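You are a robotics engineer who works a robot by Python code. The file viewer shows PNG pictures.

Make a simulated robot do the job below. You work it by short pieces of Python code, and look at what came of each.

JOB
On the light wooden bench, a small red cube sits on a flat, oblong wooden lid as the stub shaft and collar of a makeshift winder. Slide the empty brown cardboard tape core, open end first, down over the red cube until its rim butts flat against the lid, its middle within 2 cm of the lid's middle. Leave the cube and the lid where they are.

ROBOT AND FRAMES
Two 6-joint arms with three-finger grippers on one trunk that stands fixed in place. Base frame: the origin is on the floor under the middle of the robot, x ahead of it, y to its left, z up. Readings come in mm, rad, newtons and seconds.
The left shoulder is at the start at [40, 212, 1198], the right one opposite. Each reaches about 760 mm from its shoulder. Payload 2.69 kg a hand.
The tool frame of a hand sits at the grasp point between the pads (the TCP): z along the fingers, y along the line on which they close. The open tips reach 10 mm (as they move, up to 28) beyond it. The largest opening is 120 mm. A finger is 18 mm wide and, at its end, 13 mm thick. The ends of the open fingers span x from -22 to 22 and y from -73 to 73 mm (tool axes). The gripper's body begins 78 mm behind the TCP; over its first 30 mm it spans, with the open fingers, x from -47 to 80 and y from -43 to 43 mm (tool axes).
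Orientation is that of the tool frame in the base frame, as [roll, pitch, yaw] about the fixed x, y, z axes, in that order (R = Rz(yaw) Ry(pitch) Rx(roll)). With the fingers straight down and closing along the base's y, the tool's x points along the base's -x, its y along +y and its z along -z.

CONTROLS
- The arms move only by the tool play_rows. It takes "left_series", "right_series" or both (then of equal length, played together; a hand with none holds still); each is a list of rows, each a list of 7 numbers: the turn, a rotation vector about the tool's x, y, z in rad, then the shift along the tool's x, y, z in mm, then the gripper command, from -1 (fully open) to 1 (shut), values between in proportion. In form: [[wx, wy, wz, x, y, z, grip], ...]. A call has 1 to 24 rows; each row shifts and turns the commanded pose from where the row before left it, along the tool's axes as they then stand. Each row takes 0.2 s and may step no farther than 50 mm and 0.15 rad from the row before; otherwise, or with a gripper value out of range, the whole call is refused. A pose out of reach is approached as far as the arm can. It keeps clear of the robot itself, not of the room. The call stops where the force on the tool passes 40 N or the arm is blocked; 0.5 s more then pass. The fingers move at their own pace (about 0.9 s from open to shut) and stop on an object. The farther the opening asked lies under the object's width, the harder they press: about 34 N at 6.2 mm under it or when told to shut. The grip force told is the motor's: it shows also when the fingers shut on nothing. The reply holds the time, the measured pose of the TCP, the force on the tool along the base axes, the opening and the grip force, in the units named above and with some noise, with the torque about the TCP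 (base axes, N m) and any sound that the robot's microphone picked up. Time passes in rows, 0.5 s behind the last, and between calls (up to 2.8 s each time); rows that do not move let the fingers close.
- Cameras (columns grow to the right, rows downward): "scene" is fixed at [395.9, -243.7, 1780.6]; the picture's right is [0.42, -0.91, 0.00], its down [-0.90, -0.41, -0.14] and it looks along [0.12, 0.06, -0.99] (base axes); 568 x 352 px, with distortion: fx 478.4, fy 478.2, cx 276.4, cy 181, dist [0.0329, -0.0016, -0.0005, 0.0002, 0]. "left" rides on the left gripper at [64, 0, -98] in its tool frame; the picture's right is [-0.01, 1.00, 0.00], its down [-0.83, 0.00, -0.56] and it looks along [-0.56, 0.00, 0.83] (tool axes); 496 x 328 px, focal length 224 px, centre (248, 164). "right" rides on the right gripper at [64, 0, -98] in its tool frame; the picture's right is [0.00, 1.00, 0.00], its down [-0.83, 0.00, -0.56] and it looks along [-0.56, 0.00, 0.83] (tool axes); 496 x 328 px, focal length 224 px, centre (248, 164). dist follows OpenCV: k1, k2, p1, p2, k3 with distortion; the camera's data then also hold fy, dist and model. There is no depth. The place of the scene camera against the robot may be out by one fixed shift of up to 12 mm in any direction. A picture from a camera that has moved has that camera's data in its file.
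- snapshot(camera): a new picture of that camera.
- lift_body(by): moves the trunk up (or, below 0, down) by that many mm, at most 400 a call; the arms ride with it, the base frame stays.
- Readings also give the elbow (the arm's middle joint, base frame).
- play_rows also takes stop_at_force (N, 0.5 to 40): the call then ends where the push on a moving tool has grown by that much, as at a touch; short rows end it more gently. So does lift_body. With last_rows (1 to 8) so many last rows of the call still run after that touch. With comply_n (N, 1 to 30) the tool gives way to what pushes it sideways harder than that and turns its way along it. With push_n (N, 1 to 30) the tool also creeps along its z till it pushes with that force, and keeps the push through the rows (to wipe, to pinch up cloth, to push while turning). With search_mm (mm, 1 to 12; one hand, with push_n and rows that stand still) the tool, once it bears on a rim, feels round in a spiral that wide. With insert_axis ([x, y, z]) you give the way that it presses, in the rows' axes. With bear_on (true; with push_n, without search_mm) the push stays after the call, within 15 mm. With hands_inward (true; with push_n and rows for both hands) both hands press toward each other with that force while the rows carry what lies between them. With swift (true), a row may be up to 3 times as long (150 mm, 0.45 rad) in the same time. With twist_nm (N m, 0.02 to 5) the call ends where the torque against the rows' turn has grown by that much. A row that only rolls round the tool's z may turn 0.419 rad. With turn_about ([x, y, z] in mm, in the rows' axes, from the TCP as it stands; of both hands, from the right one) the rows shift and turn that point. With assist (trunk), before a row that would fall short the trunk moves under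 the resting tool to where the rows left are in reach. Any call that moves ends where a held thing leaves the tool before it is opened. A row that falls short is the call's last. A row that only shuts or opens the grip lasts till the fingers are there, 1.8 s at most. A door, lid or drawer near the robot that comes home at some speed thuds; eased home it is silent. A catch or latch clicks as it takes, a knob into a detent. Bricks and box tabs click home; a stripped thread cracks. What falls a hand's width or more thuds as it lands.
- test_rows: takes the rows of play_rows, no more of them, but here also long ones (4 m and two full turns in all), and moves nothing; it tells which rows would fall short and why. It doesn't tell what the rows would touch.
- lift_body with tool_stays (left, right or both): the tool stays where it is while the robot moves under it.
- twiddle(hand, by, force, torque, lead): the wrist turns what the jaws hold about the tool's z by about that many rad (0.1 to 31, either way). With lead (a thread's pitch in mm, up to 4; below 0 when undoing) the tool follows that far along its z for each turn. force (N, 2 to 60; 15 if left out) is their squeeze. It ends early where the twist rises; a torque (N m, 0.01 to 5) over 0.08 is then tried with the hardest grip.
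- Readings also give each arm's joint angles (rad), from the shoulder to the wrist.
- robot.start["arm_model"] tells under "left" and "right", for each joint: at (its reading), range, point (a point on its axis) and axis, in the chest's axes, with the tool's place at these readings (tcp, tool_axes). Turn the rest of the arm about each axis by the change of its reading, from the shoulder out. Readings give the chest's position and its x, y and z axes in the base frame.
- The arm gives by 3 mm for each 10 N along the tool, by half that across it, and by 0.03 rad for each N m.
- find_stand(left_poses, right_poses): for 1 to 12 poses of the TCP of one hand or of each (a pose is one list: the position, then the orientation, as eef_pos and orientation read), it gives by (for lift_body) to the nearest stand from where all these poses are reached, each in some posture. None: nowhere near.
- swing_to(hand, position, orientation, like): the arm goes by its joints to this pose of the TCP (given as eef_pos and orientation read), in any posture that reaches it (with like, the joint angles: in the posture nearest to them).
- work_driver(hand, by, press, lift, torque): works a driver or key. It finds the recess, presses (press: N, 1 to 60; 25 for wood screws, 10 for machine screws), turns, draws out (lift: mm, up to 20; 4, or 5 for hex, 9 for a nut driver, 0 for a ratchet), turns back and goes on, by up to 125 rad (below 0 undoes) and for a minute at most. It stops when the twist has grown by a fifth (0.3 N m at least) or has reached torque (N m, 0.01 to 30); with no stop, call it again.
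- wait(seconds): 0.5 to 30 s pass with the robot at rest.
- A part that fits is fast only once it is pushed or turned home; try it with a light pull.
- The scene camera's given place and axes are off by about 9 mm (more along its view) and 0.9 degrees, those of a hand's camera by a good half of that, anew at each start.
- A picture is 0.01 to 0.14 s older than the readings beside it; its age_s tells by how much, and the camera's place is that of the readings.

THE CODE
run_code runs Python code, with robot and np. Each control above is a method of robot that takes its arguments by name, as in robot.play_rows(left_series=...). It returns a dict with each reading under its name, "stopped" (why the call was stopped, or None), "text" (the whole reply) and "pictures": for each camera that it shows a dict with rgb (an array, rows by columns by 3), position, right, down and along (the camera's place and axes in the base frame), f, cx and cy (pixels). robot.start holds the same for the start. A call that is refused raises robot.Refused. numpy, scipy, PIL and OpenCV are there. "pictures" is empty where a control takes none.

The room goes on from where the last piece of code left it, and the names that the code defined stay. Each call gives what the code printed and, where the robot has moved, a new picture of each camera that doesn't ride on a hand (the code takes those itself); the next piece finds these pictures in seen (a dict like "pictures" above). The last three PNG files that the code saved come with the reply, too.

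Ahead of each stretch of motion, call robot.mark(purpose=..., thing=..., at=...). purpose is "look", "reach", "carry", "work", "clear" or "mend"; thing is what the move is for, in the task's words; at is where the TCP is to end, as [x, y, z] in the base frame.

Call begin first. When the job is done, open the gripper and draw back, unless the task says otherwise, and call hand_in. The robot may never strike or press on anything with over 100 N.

Request:
begin()

```text
The code runs in /workdir/runs/start0.
time: 0.0
left_eef_pos: [551.3, 211.2, 952.0]
left_orientation: [-3.141, 0.001, -3.141]
left_contact_force: [-0.2, 0.7, -0.2]
left_torque: [0.01, -0.01, -0.01]
left_opening: 120.1
left_gripper_force: 0.0
left_joint angles: [1.161, 0.0, 0.0, 0.796, 0.0, -1.958, 0.002]
left_elbow: [318.9, 211.2, 1108.2]
right_eef_pos: [329.4, -369.0, 1032.4]
right_orientation: [3.141, 0.0, 3.141]
right_contact_force: [-0.2, 0.1, -0.1]
right_torque: [-0.04, 0.02, 0.0]
right_opening: 120.2
right_gripper_force: 0.1
right_joint angles: [-0.333, 2.321, 0.0, 2.018, 2.138, -0.96, 0.396]
right_elbow: [134.9, -425.6, 1378.0]
trunk travel left (down, up): [-325.0, 172.0]
chest position: [0.2, 1.1, 1196.7]
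chest axes: [[1.0, 0.0, -0.0002], [0.0, 1.0, 0.0001], [0.0002, -0.0001, 1.0]]
at 0 s; pictures: scene
```

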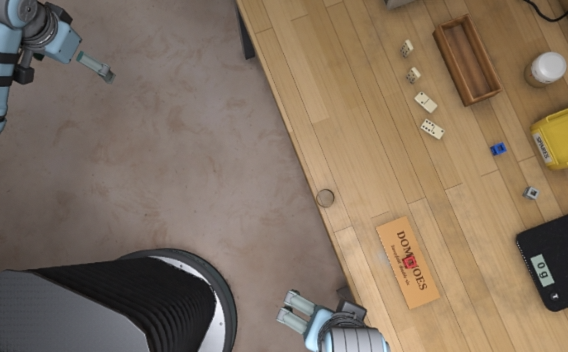

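```python
from PIL import Image
import cv2, json
s=robot.start
print(s.keys())
for k,v in s['pictures'].items():
    print(k,{a:b for a,b in v.items() if a!='rgb'})
sc=s['pictures']['scene']
Image.fromarray(sc['rgb']).resize((568*3,352*3),Image.LANCZOS).save('scene3.png')
L=robot.snapshot(camera='left'); R=robot.snapshot(camera='right')
print(L['text'])
for n,r in (('left',L),('right',R)):
    p=r['pictures'][n]
    print({a:b for a,b in p.items() if a!='rgb'})
    Image.fromarray(p['rgb']).resize((496*2,328*2),Image.LANCZOS).save(n+'.png')
print(s['arm_model'])
```

```text
dict_keys(['stopped', 'text', 'time', 'left_eef_pos', 'left_orientation', 'left_contact_force', 'left_torque', 'left_opening', 'left_gripper_force', 'left_joint angles', 'left_elbow', 'right_eef_pos', 'right_orientation', 'right_contact_force', 'right_torque', 'right_opening', 'right_gripper_force', 'right_joint angles', 'right_elbow', 'trunk travel left (down, up)', 'chest position', 'chest axes', 'pictures', 'arm_model'])
scene {'position': array([ 395.9, -243.7, 1780.6]), 'right': array([ 0.4168, -0.909 ,  0.    ]), 'down': array([-0.9004, -0.4128, -0.1373]), 'along': array([ 0.1248,  0.0572, -0.9905]), 'f': 478.4, 'cx': 276.4, 'cy': 181.0, 'fy': 478.2, 'dist': array([ 0.0329, -0.0016, -0.0005,  0.0002,  0.    ]), 'model': 'radial', 'age_s': 0.051}
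right {'position': array([ 265.9, -369.4, 1130.3]), 'right': array([-3.8e-03,  1.0e+00, -6.0e-04]), 'down': array([0.8307, 0.0036, 0.5566]), 'along': array([ 0.5566,  0.0017, -0.8307]), 'f': 224.2, 'cx': 248.0, 'cy': 164.0, 'age_s': 0.025}
left {'position': array([ 487. ,  212.6, 1049.3]), 'right': array([ 3.2e-03,  1.0e+00, -2.0e-04]), 'down': array([ 0.8319, -0.0026,  0.5549]), 'along': array([ 0.5549, -0.0019, -0.8319]), 'f': 224.2, 'cx': 248.0, 'cy': 164.0, 'age_s': 0.057}
taken
{'position': array([ 487. ,  212.6, 1049.3]), 'right': array([ 3.2e-03,  1.0e+00, -2.0e-04]), 'down': array([ 0.8319, -0.0026,  0.5549]), 'along': array([ 0.5549, -0.0019, -0.8319]), 'f': 224.2, 'cx': 248.0, 'cy': 164.0, 'age_s': 0.057}
{'position': array([ 265.9, -369.4, 1130.3]), 'right': array([-3.8e-03,  1.0e+00, -6.0e-04]), 'down': array([0.8307, 0.0036, 0.5566]), 'along': array([ 0.5566,  0.0017, -0.8307]), 'f': 224.2, 'cx': 248.0, 'cy': 164.0, 'age_s': 0.025}
{'left': {'at': [1.16134, 0.00017, 0.0, 0.79604, 0.00052, -1.95739, 0.00087], 'range': [[-1.15192, 2.96706], [-0.40143, 2.56563], [0.0, 0.0], [0.03491, 2.51327], [-2.86234, 2.86234], [-2.00713, 2.00713], [-3.00197, 3.00197]], 'point': [[39.8, 147.5, 0.1], [39.8, 212.2, 0.1], [120.4, 212.2, -34.9], [319.7, 212.2, -91.1], [401.0, 212.3, -88.0], [551.4, 212.3, -26.7], [551.4, 212.3, -81.7]], 'axis': [[0.0, -1.0, 0.0001], [0.3979, 0.0001, 0.9174], [0.0, 0.0, 0.0], [0.0002, -1.0, 0.0], [-0.9261, -0.0002, -0.3772], [0.0, -1.0, 0.0005], [-0.0001, 0.0005, 1.0]], 'slides': [False, False, False, False, False, False, False], 'tcp': [551.4, 212.2, -247.1], 'tool_axes': [[-1.0, -0.0009, -0.0001], [-0.0009, 1.0, -0.0005], [0.0001, -0.0005, -1.0]]}, 'right': {'at': [-0.33318, 2.32181, 0.0, 2.0183, 2.13785, -0.95941, 0.39654], 'range': [[-1.15192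, 2.96706], [-0.40143, 2.56563], [0.0, 0.0], [0.03491, 2.51327], [-2.86234, 2.86234], [-2.00713, 2.00713], [-3.00197, 3.00197]], 'point': [[39.8, -147.3, 0.1], [39.8, -211.9, 0.1], [59.4, -276.2, 56.9], [131.3, -426.2, 180.1], [206.0, -420.3, 148.5], [328.7, -368.9, 55.3], [328.7, -368.9, 0.3]], 'axis': [[0.0, -1.0, 0.0001], [-0.9451, 0.0, 0.3268], [0.0, 0.0, 0.0], [0.2389, 0.6825, 0.6907], [0.7555, 0.3163, -0.5738], [0.3863, -0.9224, 0.0002], [0.0003, -0.0001, -1.0]], 'slides': [False, False, False, False, False, False, False], 'tcp': [328.8, -368.9, -165.1], 'tool_axes': [[-1.0, 0.0, -0.0003], [0.0, 1.0, -0.0001], [0.0003, -0.0001, -1.0]]}}
at 0 s; pictures: scene3.png, left.png, right.png
```

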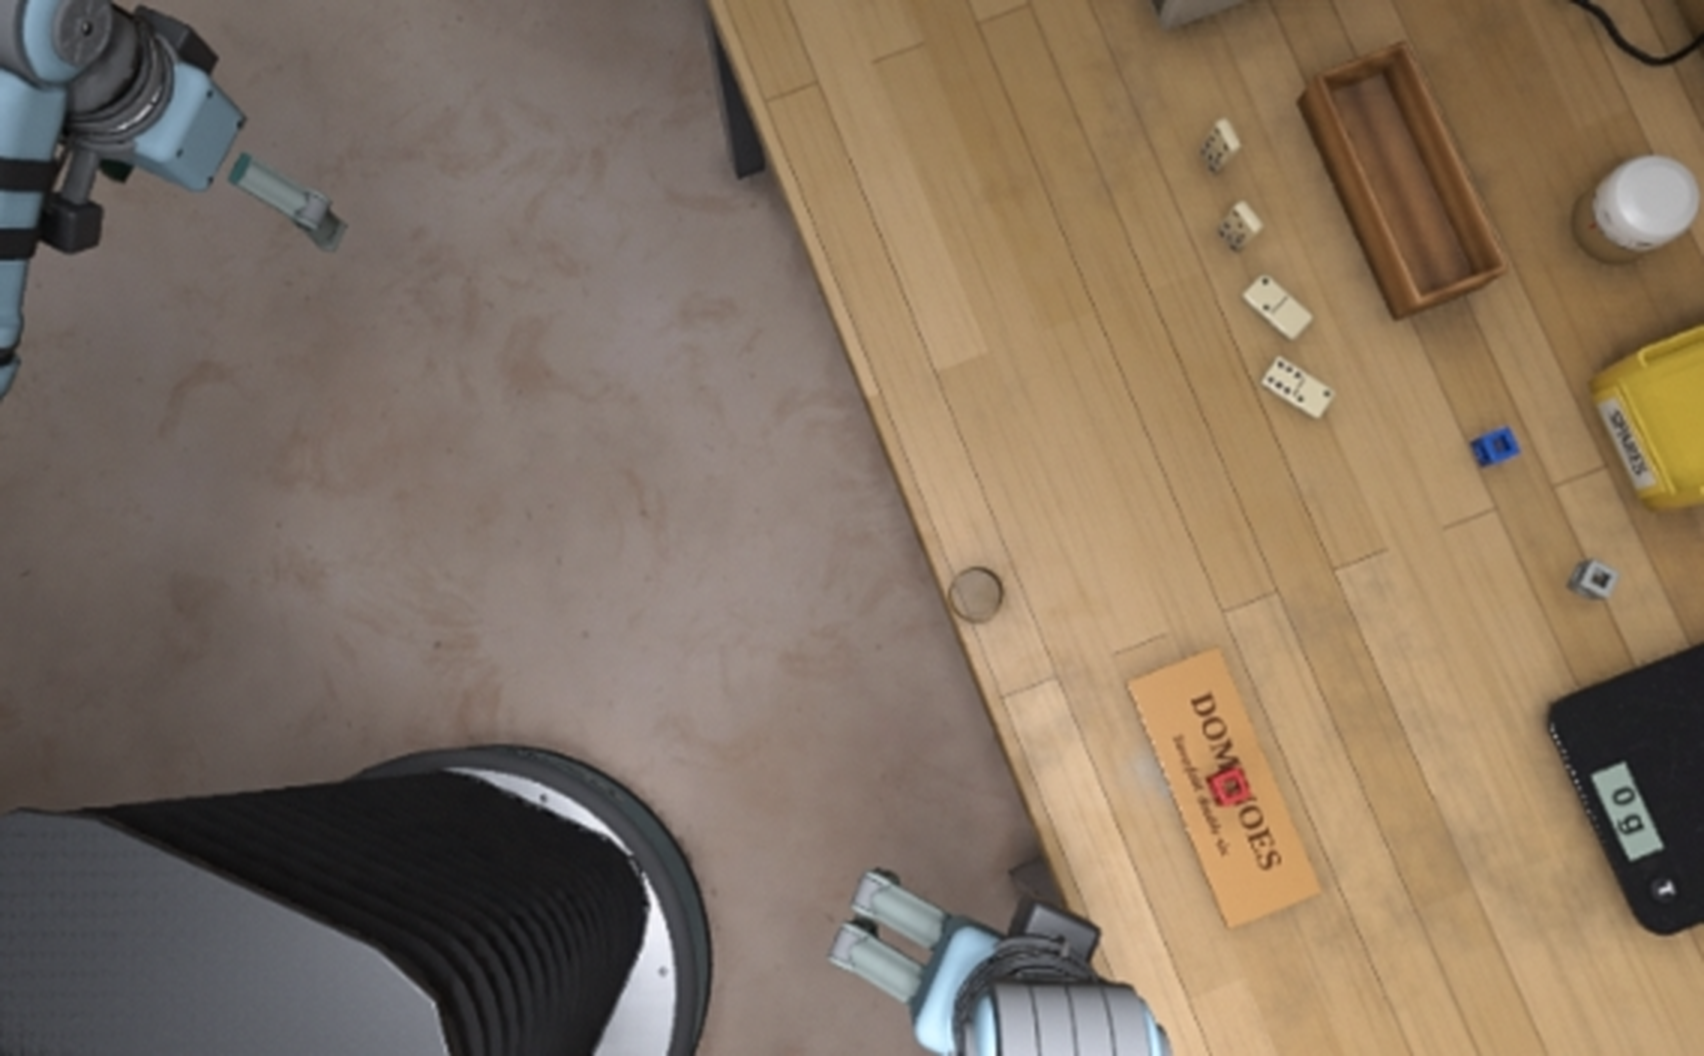

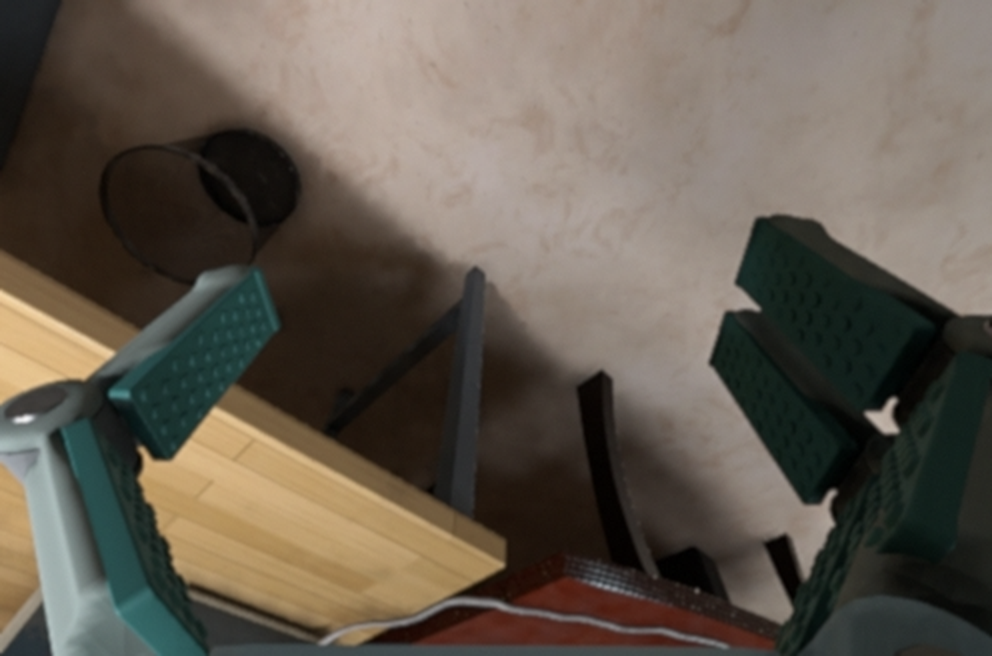

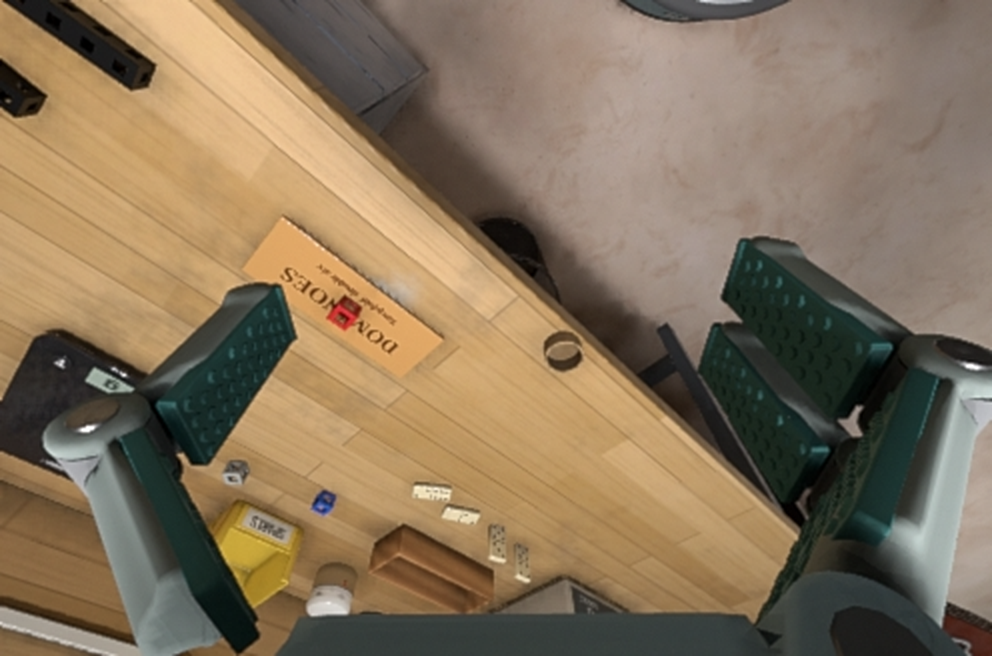

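```python
def crop(p,cx,cy,r,k,name=None):
    im=Image.fromarray(p['rgb']).crop((cx-r,cy-r,cx+r,cy+r)).resize((2*r*k,2*r*k),Image.BICUBIC)
    if name: im.save(name)
    return im
def avg(cam,n=6):
    ps=[robot.snapshot(camera=cam)['pictures'][cam] for _ in range(n)]
    p=dict(ps[0]); p['rgb']=np.mean([q['rgb'].astype(float) for q in ps],0).round().astype(np.uint8)
    for k in ('position','right','down','along'): p[k]=np.mean([q[k] for q in ps],0)
    return p
S0=avg('scene'); R0=avg('right')
def side(ims,name):
    W=sum(i.width for i in ims); H=max(i.height for i in ims)
    o=Image.new('RGB',(W,H)); x=0
    for i in ims: o.paste(i,(x,0)); x+=i.width
    o.save(name)
side([crop(S0,325,198,20,16),crop(R0,281,175,20,16)],'a.png')
side([crop(S0,410,262,20,16),crop(R0,172,156,20,16)],'b.png')
side([crop(S0,408,262,55,7),crop(R0,172,148,55,7)],'c.png')
```

```text
at 0 s; pictures: a.png, b.png, c.png
```

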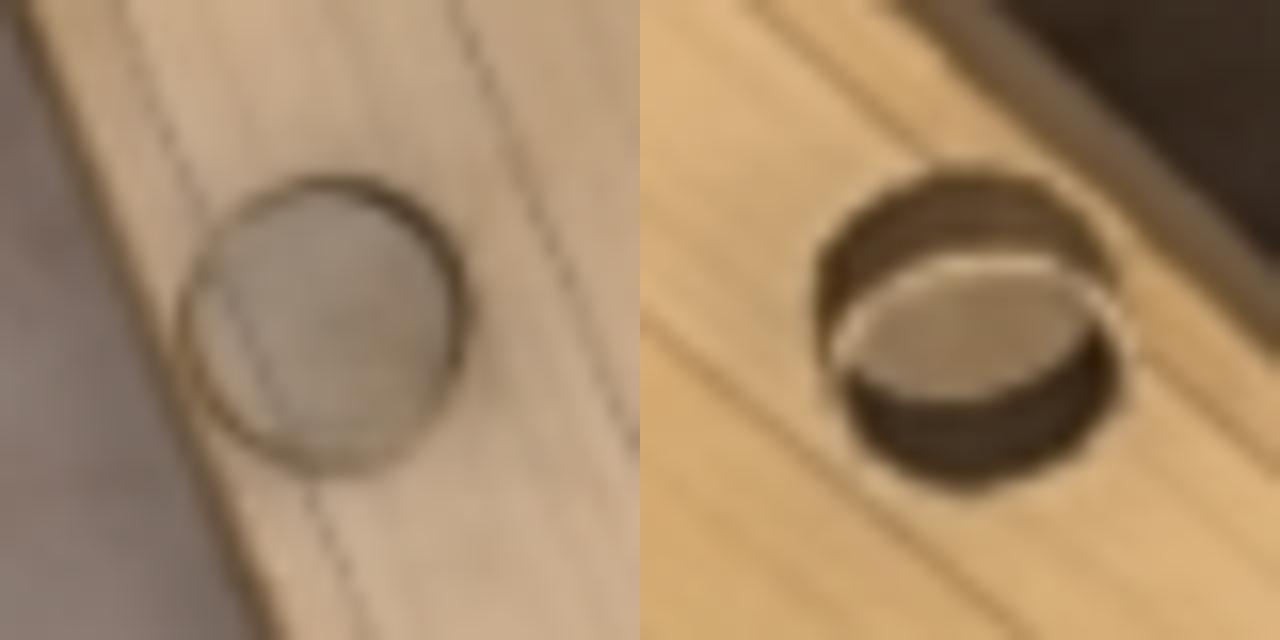

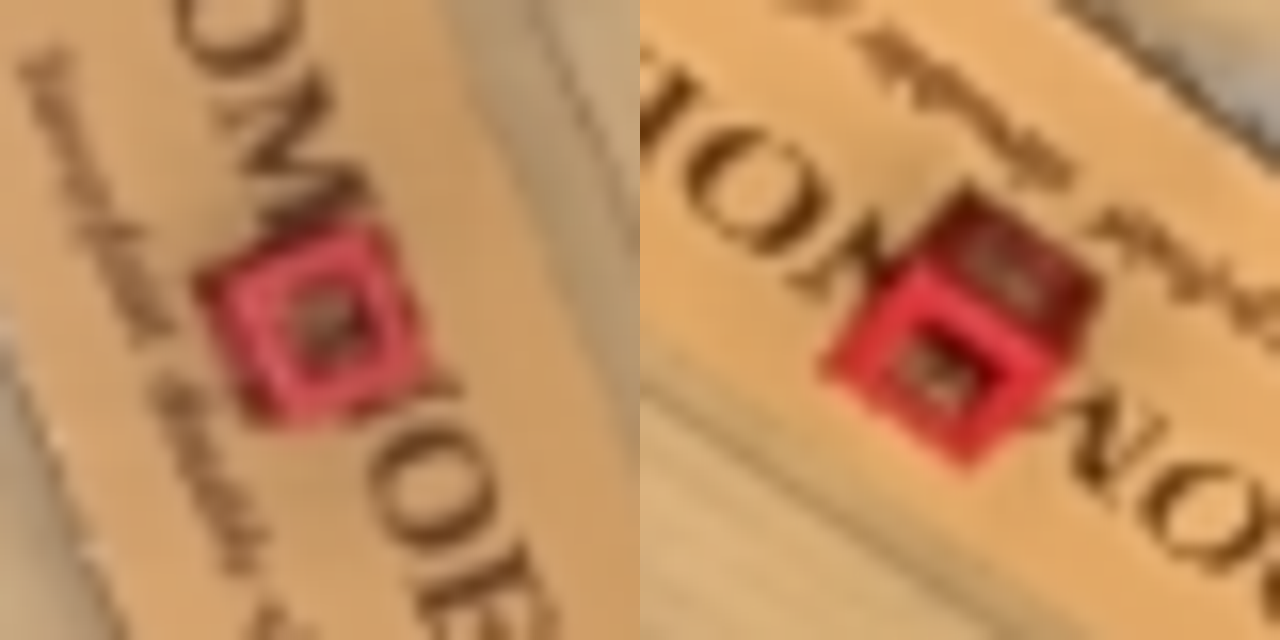

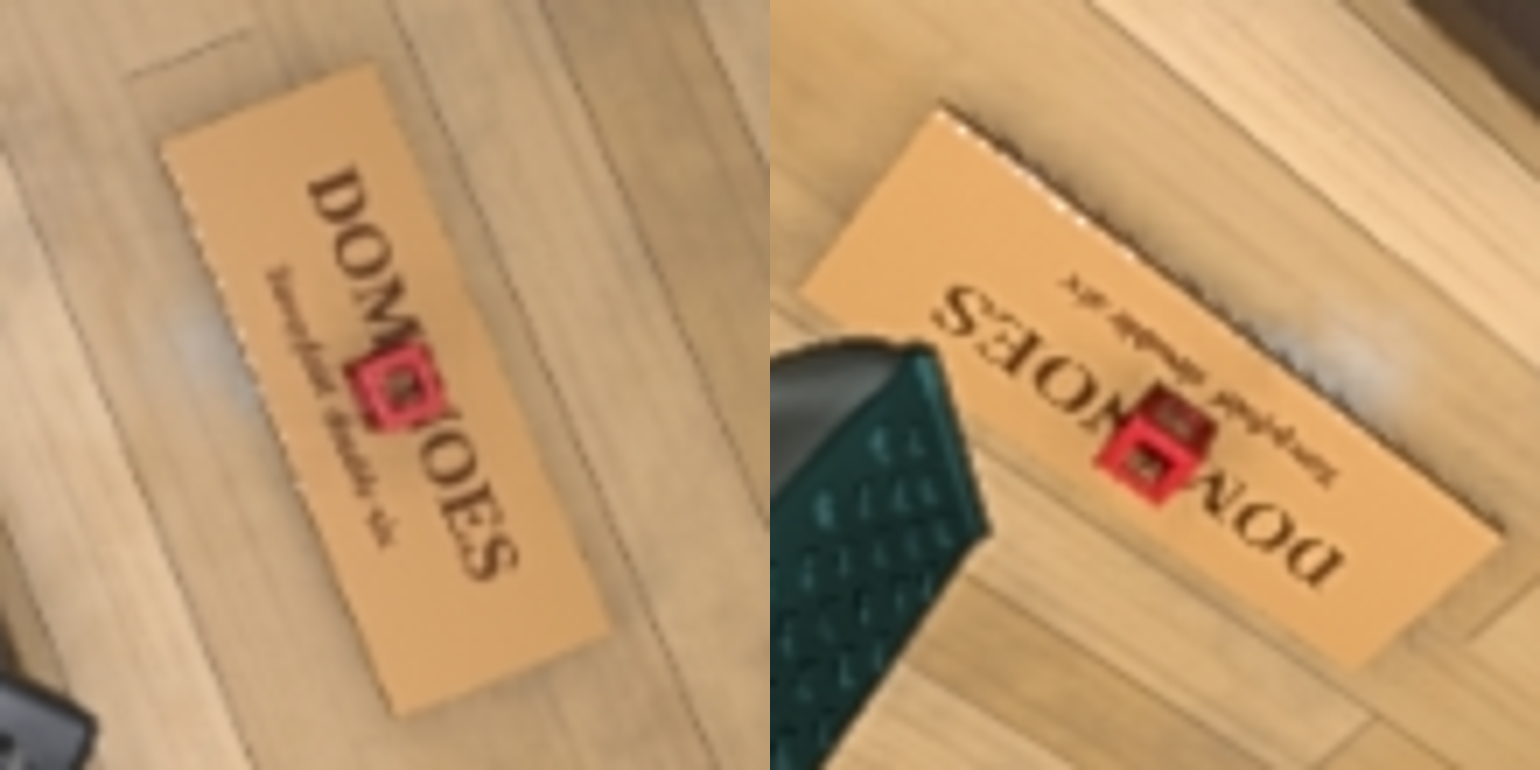

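```python
def ray(p,u,v):
    if 'dist' in p:
        K=np.array([[p['f'],0,p['cx']],[0,p['fy'],p['cy']],[0,0,1.]])
        x,y=cv2.undistortPoints(np.array([[[u,v]]],float),K,np.array(p['dist']))[0,0]
    else:
        x=(u-p['cx'])/p['f']; y=(v-p['cy'])/p['f']
    d=x*np.array(p['right'])+y*np.array(p['down'])+np.array(p['along'])
    return np.array(p['position'],float),d/np.linalg.norm(d)
def proj(p,X):
    X=np.atleast_2d(X)-p['position']
    x=X@p['right']/(X@p['along']); y=X@p['down']/(X@p['along'])
    if 'dist' in p:
        k1,k2,p1,p2,k3=p['dist']; r2=x*x+y*y; g=1+k1*r2+k2*r2**2+k3*r2**3
        x,y=x*g+2*p1*x*y+p2*(r2+2*x*x), y*g+p1*(r2+2*y*y)+2*p2*x*y
        return np.c_[p['f']*x+p['cx'],p['fy']*y+p['cy']]
    return np.c_[p['f']*x+p['cx'],p['f']*y+p['cy']]
def tri(*obs):
    A=np.zeros((3,3)); b=np.zeros(3); rs=[]
    for p,u,v in obs:
        o,d=ray(p,u,v); M=np.eye(3)-np.outer(d,d); A+=M; b+=M@o; rs.append((o,M))
    X=np.linalg.solve(A,b)
    return X.round(1),[round(float(np.linalg.norm(M@(X-o))),1) for o,M in rs]
def onz(p,u,v,z):
    o,d=ray(p,u,v); return o+d*(z-o[2])/d[2]
def c2(cx,cy,r,k,x,y,off=0): return cx-r+(x-off)/k-0.5, cy-r+y/k-0.5
# lid corners
sl=[(162,145),(375,60),(612,632),(398,718)]
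rl=[(1503,540),(1355,672),(800,290),(938,110)]
for a,b in zip(sl,rl):
    print(tri((S0,*c2(408,262,55,7,*a)),(R0,*c2(172,148,55,7,*b,770))))
print('cube top',tri((S0,*c2(410,262,20,16,330,322)),(R0,*c2(172,156,20,16,943,365,640))))
print('core top',tri((S0,*c2(325,198,20,16,332,322)),(R0,*c2(281,175,20,16,982,378,640))))
print('core bot',tri((S0,*c2(325,198,20,16,322,330)),(R0,*c2(281,175,20,16,962,288,640))))
```

```text
(array([ 521.3, -418.7,  768.8]), [2.7, 2.7])
(array([ 571.5, -466.9,  767.1]), [2.3, 2.3])
(array([ 443.7, -591.5,  772.1]), [2.0, 2.0])
(array([ 395.1, -542.9,  776. ]), [1.6, 1.6])
cube top (array([ 482.9, -505.8,  789.3]), [2.5, 2.5])
core top (array([ 534.6, -297.8,  776.6]), [4.0, 4.0])
core bot (array([ 535.8, -297.8,  756.1]), [3.8, 3.8])
at 0 s; pictures: none, as the robot has not moved
```

```python
from scipy.spatial.transform import Rotation as Rot
def pose(r): return np.array(r['right_eef_pos'],float), Rot.from_euler('xyz',r['right_orientation']).as_matrix()
RD=np.diag([-1.,1,-1])
def g_of(w): return float(np.clip(1-w/60.,-1,1))
def mkrows(P0,R0_,pts,grips,Rs=None):
    rows=[];P=np.array(P0,float);Rm=R0_.copy()
    for i,(q,g) in enumerate(zip(pts,grips)):
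        Rn=Rm if Rs is None else Rs[i]
        w=Rot.from_matrix(Rm.T@Rn).as_rotvec(); d=Rm.T@(np.array(q)-P)
        rows.append([*map(float,w),*map(float,d),float(g)]); P=np.array(q,float); Rm=Rn
    return rows
def ease(n):
    t=np.arange(1,n+1)/n; return 0.5-0.5*np.cos(np.pi*t)
def bez(ctrl,ts):
    out=[]
    for t in ts:
        c=[np.array(x,float) for x in ctrl]
        while len(c)>1: c=[(1-t)*a+t*b for a,b in zip(c[:-1],c[1:])]
        out.append(c[0])
    return out
P0,Rm0=pose(robot.start)
pts=bez([P0,[520,-303,960],[535,-298,855]],ease(11))
rows=mkrows(P0,RD,pts,[g_of(120-50*t) for t in ease(11)])
print(np.round(rows,2))
more=mkrows(pts[-1],RD,[[535,-298,790],[535,-298,850],[483,-506,850],[483,-506,795]],[0]*4)
print(robot.test_rows(right_series=rows+more)['text'])
```

```text
[[  0.     0.     0.    -7.65   2.65   2.95  -0.98]
 [  0.     0.     0.   -21.5    7.44   8.75  -0.93]
 [  0.     0.     0.   -31.4   10.87  14.26  -0.86]
 [  0.     0.     0.   -35.87  12.41  19.15  -0.76]
 [  0.     0.     0.   -34.76  12.02  22.98  -0.64]
 [  0.     0.     0.   -29.26  10.1   25.25  -0.52]
 [  0.     0.     0.   -21.39   7.37  25.47  -0.41]
 [  0.     0.     0.   -13.36   4.59  23.33  -0.31]
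 [  0.     0.     0.    -6.92   2.36  18.81  -0.23]
 [  0.     0.     0.    -2.81   0.95  12.22  -0.18]
 [  0.     0.     0.    -0.68   0.23   4.24  -0.17]]
right hand would fall short: row 3, 4, 5, 6, 7, 8, 9, 10, 11, 12, 13, 14, 15 (row 3: joint 2 at its end (1 is at the shoulder); short by 11.0 mm and 0.0 rad; the last pose is in reach with the trunk moved by -150.0 mm; with assist the robot looks for a place from which the rows are in reach)
at 0 s; pictures: scene
```

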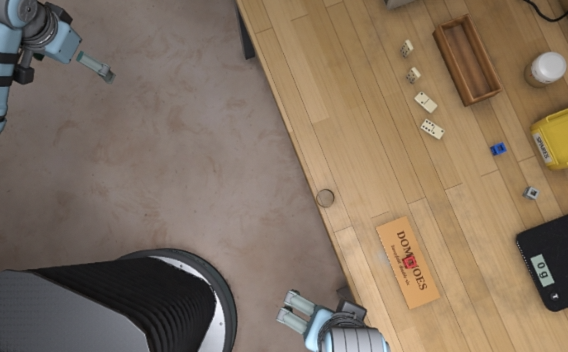

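```python
from scipy.optimize import least_squares
AM=robot.start['arm_model']['right']
def fk(q,chest=np.array([0.2,1.1,1196.7]),AM=AM,allp=False):
    Rr=np.eye(3); t=np.zeros(3); ps=[]
    for i in range(7):
        ax=np.array(AM['axis'][i]); p=np.array(AM['point'][i])
        ps.append(Rr@p+t+chest)
        if np.linalg.norm(ax)<.5: continue
        Ri=Rot.from_rotvec(ax/np.linalg.norm(ax)*(q[i]-AM['at'][i])).as_matrix()
        t=t+Rr@(p-Ri@p); Rr=Rr@Ri
    P=Rr@np.array(AM['tcp'])+t+chest; Rt=Rr@np.array(AM['tool_axes']).T
    return (P,Rt,ps) if allp else (P,Rt)
idx=[0,1,3,4,5,6]
lo=np.array([AM['range'][i][0] for i in idx]); hi=np.array([AM['range'][i][1] for i in idx])
def full(x): q=np.zeros(7); q[idx]=x; return q
def ik(P,Rt,q0,dz=0,bounded=True):
    ch=np.array([0.2,1.1,1196.7+dz])
    def f(x):
        p,r=fk(full(x),ch); return np.r_[p-P,200*Rot.from_matrix(Rt.T@r).as_rotvec()]
    x0=np.array(q0)[idx]
    s=least_squares(f,np.clip(x0,lo+1e-3,hi-1e-3),bounds=(lo,hi)) if bounded else least_squares(f,x0)
    return full(s.x),np.linalg.norm(s.fun)
q0=np.array(robot.start['right_joint angles'])
print(fk(q0))
rng=np.random.default_rng(0)
for dz in (0,-80,-150,-220):
  for P in ([535,-298,855],[535,-298,790],[483,-506,850],[483,-506,795]):
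    sols=[]
    for k in range(14):
        q,e=ik(np.array(P),RD,q0 if k==0 else full(rng.uniform(lo,hi)),dz)
        if e<1 and not any(np.abs(q-s).max()<.05 for s in sols): sols.append(q)
    print(dz,P,[ (np.round(s[idx],2).tolist(), fk(s,np.array([0.2,1.1,1196.7+dz]),allp=True)[2][3].round().tolist()) for s in sols])
print(robot.find_stand(right_poses=[[535,-298,855,np.pi,0,np.pi],[535,-298,790,np.pi,0,np.pi],[483,-506,850,np.pi,0,np.pi],[483,-506,795,np.pi,0,np.pi]])['text'])
```

```text
(array([ 328.94030459, -367.84086532, 1031.5680711 ]), array([[-1.00000004e+00,  1.79245320e-05,  9.30600006e-05],
       [ 1.79991390e-05,  9.99999890e-01,  4.79349228e-04],
       [-9.30513830e-05,  4.79350877e-04, -9.99999931e-01]]))
0 [535, -298, 855] [([1.0, 0.18, 0.73, 0.1, -1.74, -0.14], [297.0, -263.0, 1064.0])]
0 [535, -298, 790] [([1.11, 0.16, 0.21, 0.07, -1.33, -0.17], [312.0, -259.0, 1094.0])]
0 [483, -506, 850] []
0 [483, -506, 795] []
-80 [535, -298, 855] [([1.08, 0.19, 0.89, 0.1, -1.98, -0.13], [307.0, -266.0, 1006.0])]
-80 [535, -298, 790] [([1.0, 0.18, 0.78, 0.1, -1.79, -0.13], [298.0, -264.0, 986.0])]
-80 [483, -506, 850] [([1.3, 0.59, 0.3, 0.15, -1.65, -0.56], [282.0, -374.0, 1079.0])]
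-80 [483, -506, 795] []
-150 [535, -298, 855] []
-150 [535, -298, 790] [([1.09, 0.19, 0.9, 0.1, -1.99, -0.13], [308.0, -266.0, 938.0])]
-150 [483, -506, 850] [([1.41, 0.6, 0.39, 0.09, -1.83, -0.57], [284.0, -376.0, 1037.0])]
-150 [483, -506, 795] [([1.3, 0.6, 0.37, 0.15, -1.71, -0.56], [281.0, -375.0, 1009.0])]
-220 [535, -298, 855] []
-220 [535, -298, 790] []
-220 [483, -506, 850] []
-220 [483, -506, 795] [([1.47, 0.59, 0.34, 0.06, -1.83, -0.58], [284.0, -375.0, 980.0]), ([1.62, 0.59, 0.08, -0.03, -1.68, -0.59], [283.0, -373.0, 1016.0])]
by: None
at 0 s; pictures: scene
```

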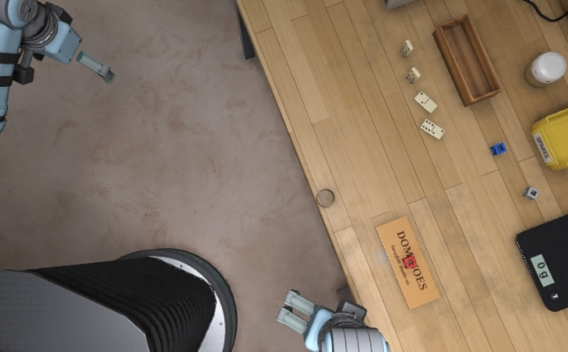

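```python
qn=np.array([1.05,.2,0,.8,.1,-1.9,-.13])
for P in ([535,-298,905],[535,-298,925],[535,-298,935],[535,-298,945],[510,-400,925],[510,-400,935],[483,-506,905],[483,-506,915],[483,-506,925],[483,-506,935],[483,-506,960],[483,-506,985]):
    q,e=ik(np.array(P),RD,qn); print(P,q[idx].round(2),round(e,2))
q1,e=ik(np.array([535,-298,925]),RD,qn)
for t in np.linspace(0,1,11):
    p,r,ps=fk(q0+(q1-q0)*t,allp=True); print(round(t,1),p.round(),r[:,2].round(2),ps[3].round(),ps[5].round())
# bench edge
for uv in [(237,0),(316,202),(352,292)]: print(onz(S0,*uv,765).round())
```

```text
[535, -298, 905] [ 1.04  0.19  0.85  0.1  -1.9  -0.13] 0.0
[535, -298, 925] [ 1.07  0.19  0.88  0.1  -1.95 -0.13] 0.0
[535, -298, 935] [ 1.08  0.19  0.89  0.1  -1.98 -0.13] 0.0
[535, -298, 945] [ 1.1   0.19  0.9   0.1  -2.   -0.13] 0.0
[510, -400, 925] [ 1.06  0.41  0.84  0.21 -1.92 -0.29] 0.0
[510, -400, 935] [ 1.07  0.41  0.85  0.21 -1.95 -0.29] 0.0
[483, -506, 905] [ 1.3   0.58  0.21  0.15 -1.55 -0.57] 1.47
[483, -506, 915] [ 1.32  0.59  0.21  0.14 -1.57 -0.57] 0.63
[483, -506, 925] [ 1.32  0.59  0.25  0.14 -1.61 -0.57] 0.0
[483, -506, 935] [ 1.3   0.59  0.33  0.15 -1.67 -0.56] 0.0
[483, -506, 960] [ 1.32  0.6   0.4   0.14 -1.76 -0.56] 0.0
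[483, -506, 985] [ 1.37  0.6   0.41  0.12 -1.81 -0.56] 0.0
0.0 [ 329. -368. 1032.] [ 0.  0. -1.] [ 131. -425. 1377.] [ 329. -368. 1252.]
0.1 [ 360. -424. 1051.] [ 0.18 -0.03 -0.98] [  96. -463. 1339.] [ 321. -418. 1268.]
0.2 [ 379. -480. 1059.] [ 0.31 -0.07 -0.95] [  73. -489. 1288.] [ 311. -465. 1268.]
0.3 [ 390. -529. 1051.] [ 0.39 -0.11 -0.91] [  65. -502. 1231.] [ 304. -504. 1252.]
0.4 [ 400. -563. 1027.] [ 0.42 -0.14 -0.9 ] [  74. -502. 1174.] [ 307. -532. 1224.]
0.5 [ 413. -575.  991.] [ 0.41 -0.15 -0.9 ] [  98. -489. 1122.] [ 323. -543. 1189.]
0.6 [ 434. -560.  950.] [ 0.37 -0.12 -0.92] [ 136. -464. 1081.] [ 354. -535. 1154.]
0.7 [ 462. -520.  917.] [ 0.3  -0.06 -0.95] [ 181. -427. 1055.] [ 397. -506. 1127.]
0.8 [ 493. -457.  898.] [ 0.21 -0.01 -0.98] [ 229. -380. 1047.] [ 447. -455. 1114.]
0.9 [ 519. -380.  901.] [ 0.1   0.02 -0.99] [ 272. -325. 1057.] [ 496. -385. 1120.]
1.0 [ 535. -298.  925.] [-0. -0. -1.] [ 305. -266. 1082.] [ 535. -298. 1145.]
[861.  67. 765.]
[ 518. -281.  765.]
[ 378. -424.  765.]
at 0 s; pictures: none, as the robot has not moved
```

```python
robot.mark(purpose='reach',thing='brown cardboard tape core',at=[535,-298,928])
r=robot.swing_to(hand='right',position=[535,-298,928],orientation=[np.pi,0,np.pi],like=[float(x) for x in q1])
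print(r['text'])
R1=avg('right'); r1=r
print({a:b for a,b in R1.items() if a!='rgb'})
Image.fromarray(R1['rgb']).resize((496*3,328*3),Image.BICUBIC).save('right.png')
```

```text
time: 3.4
left_eef_pos: [551.6, 211.0, 951.7]
left_orientation: [-3.141, 0.001, 3.141]
left_contact_force: [0.0, -0.3, 0.0]
left_torque: [0.0, -0.02, 0.02]
left_opening: 120.1
left_gripper_force: 0.0
left_joint angles: [1.161, 0.0, 0.0, 0.792, 0.0, -1.953, 0.002]
left_elbow: [320.0, 213.3, 1107.5]
right_eef_pos: [535.9, -298.2, 927.4]
right_orientation: [-3.14, -0.001, -3.141]
right_contact_force: [0.6, 0.1, 0.4]
right_torque: [0.01, -0.02, -0.01]
right_opening: 120.2
right_gripper_force: 0.0
right_joint angles: [1.066, 0.185, 0.0, 0.887, 0.094, -1.96, -0.127]
right_elbow: [307.4, -264.9, 1085.4]
trunk travel left (down, up): [-325.0, 172.0]
chest position: [0.3, -0.1, 1198.1]
chest axes: [[1.0, 0.0, -0.0003], [0.0, 1.0, 0.0001], [0.0003, -0.0001, 1.0]]
{'position': array([ 471.1, -299.7, 1026.3]), 'right': array([-6.8e-03,  1.0e+00, -7.0e-04]), 'down': array([0.8335, 0.0061, 0.5526]), 'along': array([ 0.5526,  0.0033, -0.8335]), 'f': 224.2, 'cx': 248.0, 'cy': 164.0, 'age_s': 0.034}
at 3 s; pictures: scene, right.png
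```

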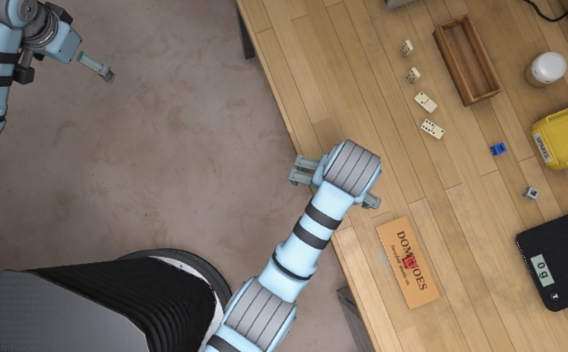

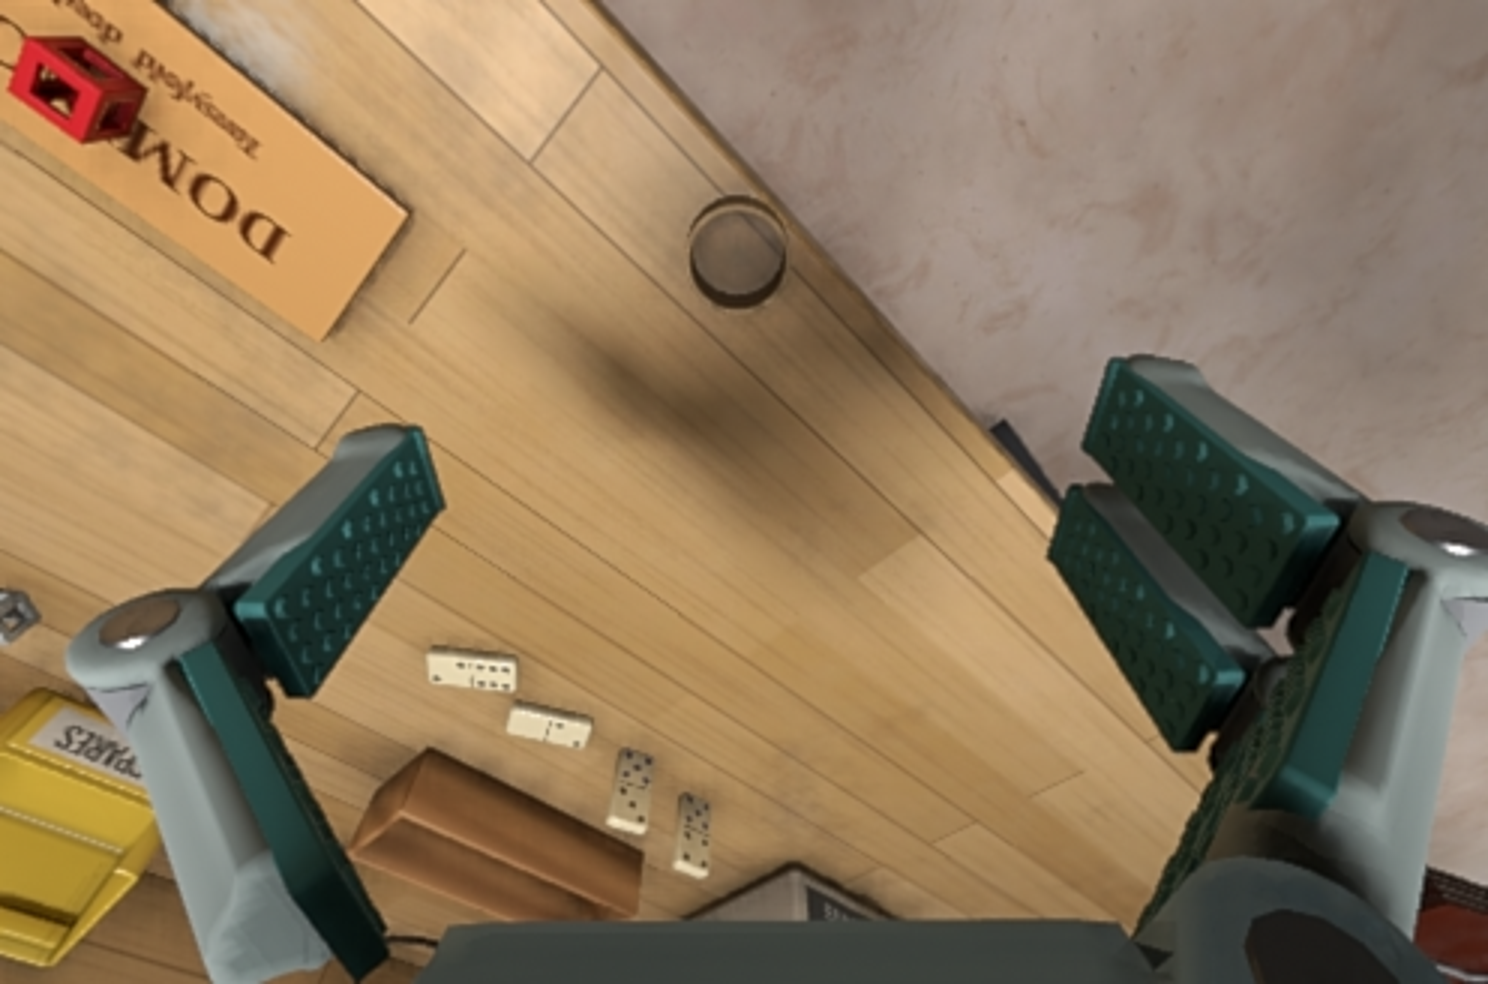

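```python
def ortho(p,z,x0=380,x1=780,y0=-620,y1=-150,res=0.5):
    xs=np.arange(x0,x1,res); ys=np.arange(y0,y1,res)
    X,Y=np.meshgrid(xs,ys,indexing='ij')
    uv=proj(p,np.c_[X.ravel(),Y.ravel(),np.full(X.size,z)]).astype(np.float32).reshape(*X.shape,2)
    return cv2.remap(p['rgb'],uv[...,0],uv[...,1],cv2.INTER_CUBIC)
o0=ortho(R0,765);o1=ortho(R1,765);os_=ortho(S0,765)
Image.fromarray(np.hstack([o0,o1])).save('a.png')
side([crop(R1,246,84,25,14),crop(R1,25,30,25,14)],'b.png')
side([crop(R1,125,185,55,7),crop(R1,395,185,70,6)],'c.png')
```

```text
at 3 s; pictures: a.png, b.png, c.png
```

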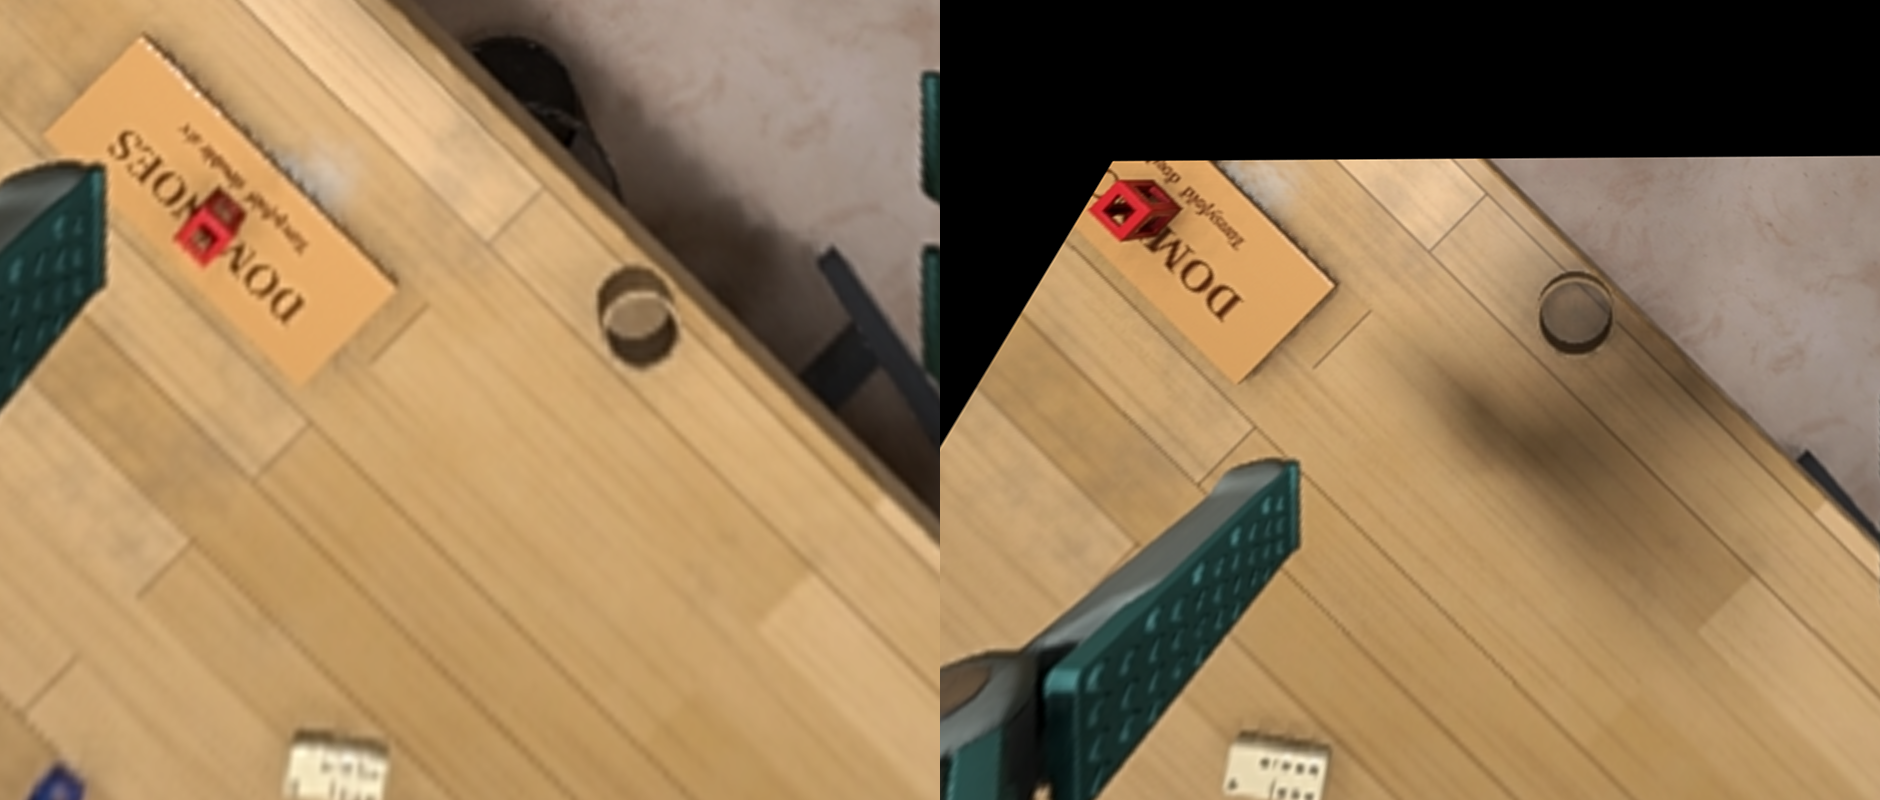

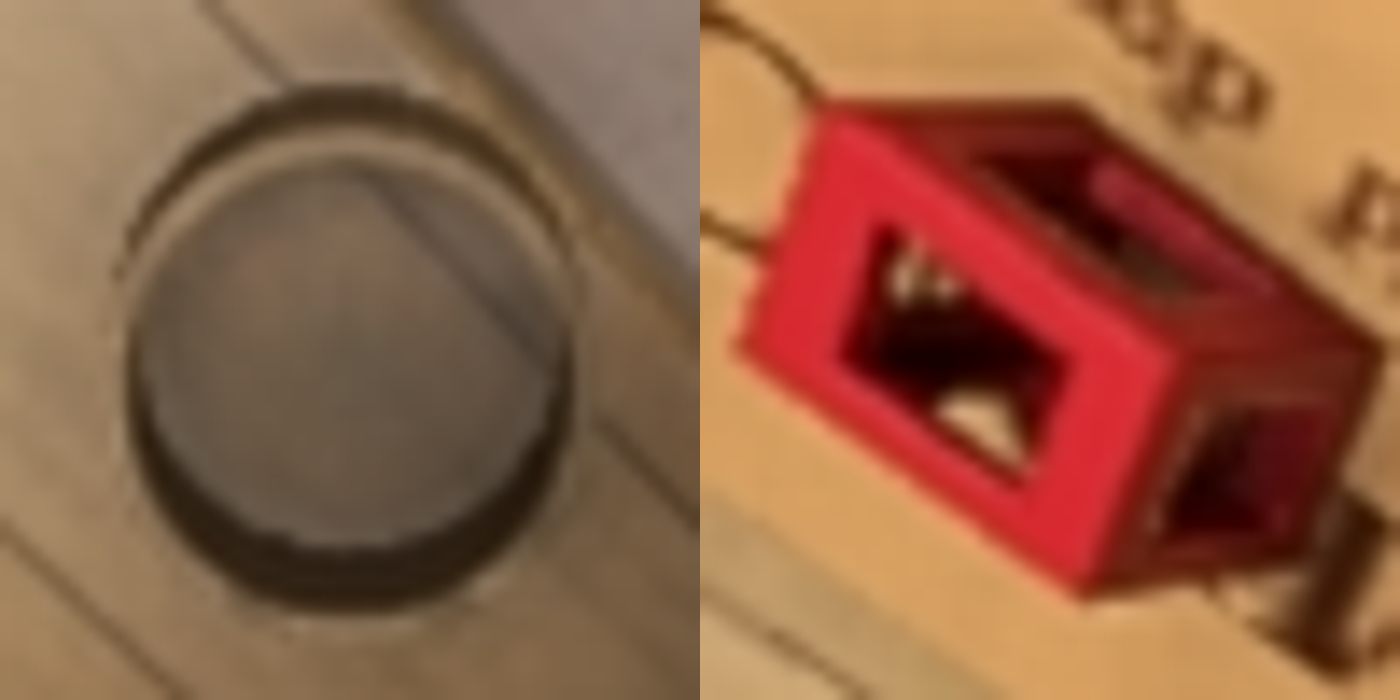

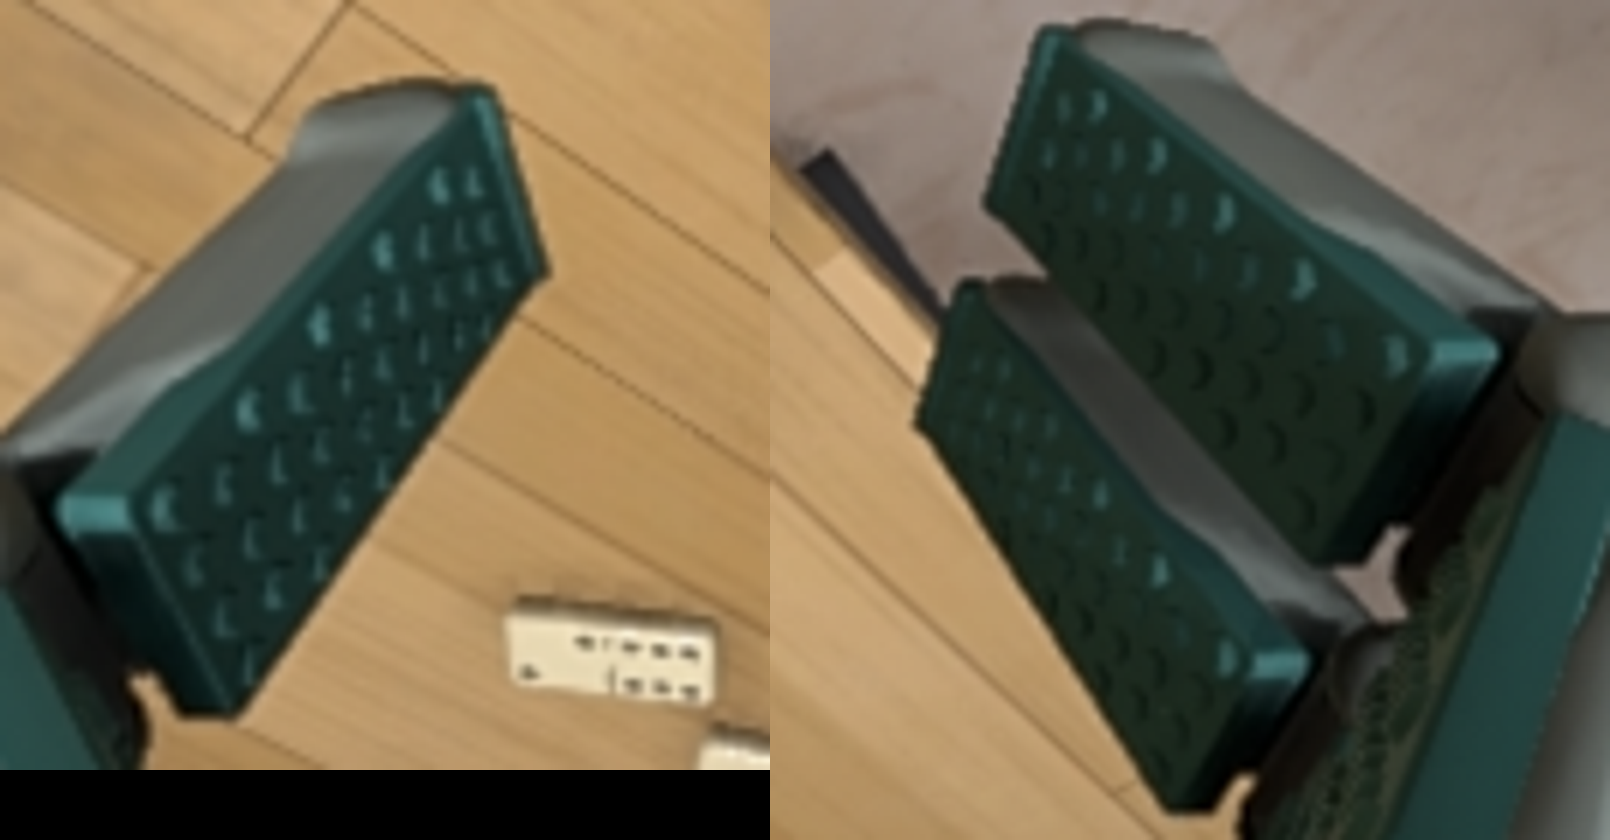

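```python
for i in range(3):
    p=robot.snapshot(camera='right')['pictures']['right']; print(p['position'],p['along'])
def o2w(c,r_,z=765): return np.array([380+r_*.5,-620+c*.5,z])
pp=[((543,188),(546,197)),((491,241),(491,250)),((428,302),(431,311)),((371,361),(374,368)),((309,424),(315,428)),((257,479),(259,485)),((815,573),(811,576)),((762,626),(760,631))]
def hp(p,s=2.5):
    g=np.log(p['rgb'].astype(np.float32).mean(2)+5); return cv2.GaussianBlur(g,(0,0),.6)-cv2.GaussianBlur(g,(0,0),s)
def corr(p,w,t=np.zeros(3)):
    # w: rotation in camera axes, t: shift in camera axes
    C=np.c_[p['right'],p['down'],p['along']]; U,_,Vt=np.linalg.svd(C); C=U@Vt
    C2=C@Rot.from_rotvec(w).as_matrix(); q=dict(p)
    q['right'],q['down'],q['along']=C2.T; q['position']=p['position']+C@t; return q
uv0=[proj(R0,o2w(*a))[0] for a,b in pp]; uv1=[proj(R1,o2w(*b))[0] for a,b in pp]
def f(x):
    a=corr(R0,x[:3]); b=corr(R1,x[:3])
    return np.r_[np.concatenate([(onz(a,*u,x[3])-onz(b,*v,x[3]))[:2] for u,v in zip(uv0,uv1)]), x[:3]/0.008*0.7]
s=least_squares(f,[0,0,0,765],x_scale=[.01,.01,.01,5]); print(s.x,s.fun.round(1))
# dense refinement
def gorth(p,g,z,x0=440,x1=760,y0=-560,y1=-160,res=1.):
    xs=np.arange(x0,x1,res); ys=np.arange(y0,y1,res); X,Y=np.meshgrid(xs,ys,indexing='ij')
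    uv=proj(p,np.c_[X.ravel(),Y.ravel(),np.full(X.size,z)]).astype(np.float32).reshape(*X.shape,2)
    from scipy.ndimage import map_coordinates
    return map_coordinates(g,[uv[...,1],uv[...,0]],order=1),X,Y
def lg(p): return np.log(p['rgb'].astype(np.float64).mean(2)+5)
def bp(o): return cv2.GaussianBlur(o,(0,0),1.6)-cv2.GaussianBlur(o,(0,0),4)
m=np.zeros((800,940),np.uint8)
cv2.fillPoly(m,[np.array([(440,175),(520,175),(570,230),(575,340),(640,395),(700,380),(880,550),(880,730),(440,730),(400,700),(230,700),(390,560),(390,440),(270,440),(250,420),(310,410),(425,290),(360,200)])],1)
mk=m[120:760:2,120:920:2]>0
g0,g1=lg(R0),lg(R1)
def fd(x):
    a=bp(gorth(corr(R0,x[:3]),g0,x[3])[0]); b=bp(gorth(corr(R1,x[:3]),g1,x[3])[0]); return (a-b)[mk]
s2=least_squares(fd,s.x,x_scale=[.01,.01,.01,5],diff_step=None,loss='soft_l1',f_scale=.01); print(s2.x,np.std(s2.fun),np.std(fd(s.x)))
W=s2.x[:3]; ZB=s2.x[3]
Image.fromarray(np.hstack([ortho(corr(R0,W),ZB),ortho(corr(R1,W),ZB)])).save('a.png')
print(f(s2.x).round(1))
```

```text
[ 471.1 -299.7 1026.3] [ 0.5526  0.0033 -0.8335]
[ 471.1 -299.7 1026.3] [ 0.5526  0.0033 -0.8335]
[ 471.1 -299.7 1026.3] [ 0.5526  0.0033 -0.8335]
[ 4.36870333e-03 -5.11600257e-03  6.32974356e-03  7.55500444e+02] [ 0.2 -1.  -0.2  0.9 -0.6 -0.3 -0.  -0.   1.1 -1.2 -0.3  1.2  0.5  0.8
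 -0.9  0.   0.4 -0.4  0.6]
[ 6.70106413e-03 -4.79679635e-03  3.69528658e-03  7.55712230e+02] 0.008398966546928031 0.010470826021002412
[-0.6 -0.7 -1.   1.2 -1.5  0.  -1.   0.4  0.1 -0.8 -1.4  1.6 -0.8  0.8
 -2.2  0.1  0.6 -0.4  0.3]
at 3 s; pictures: a.png
```

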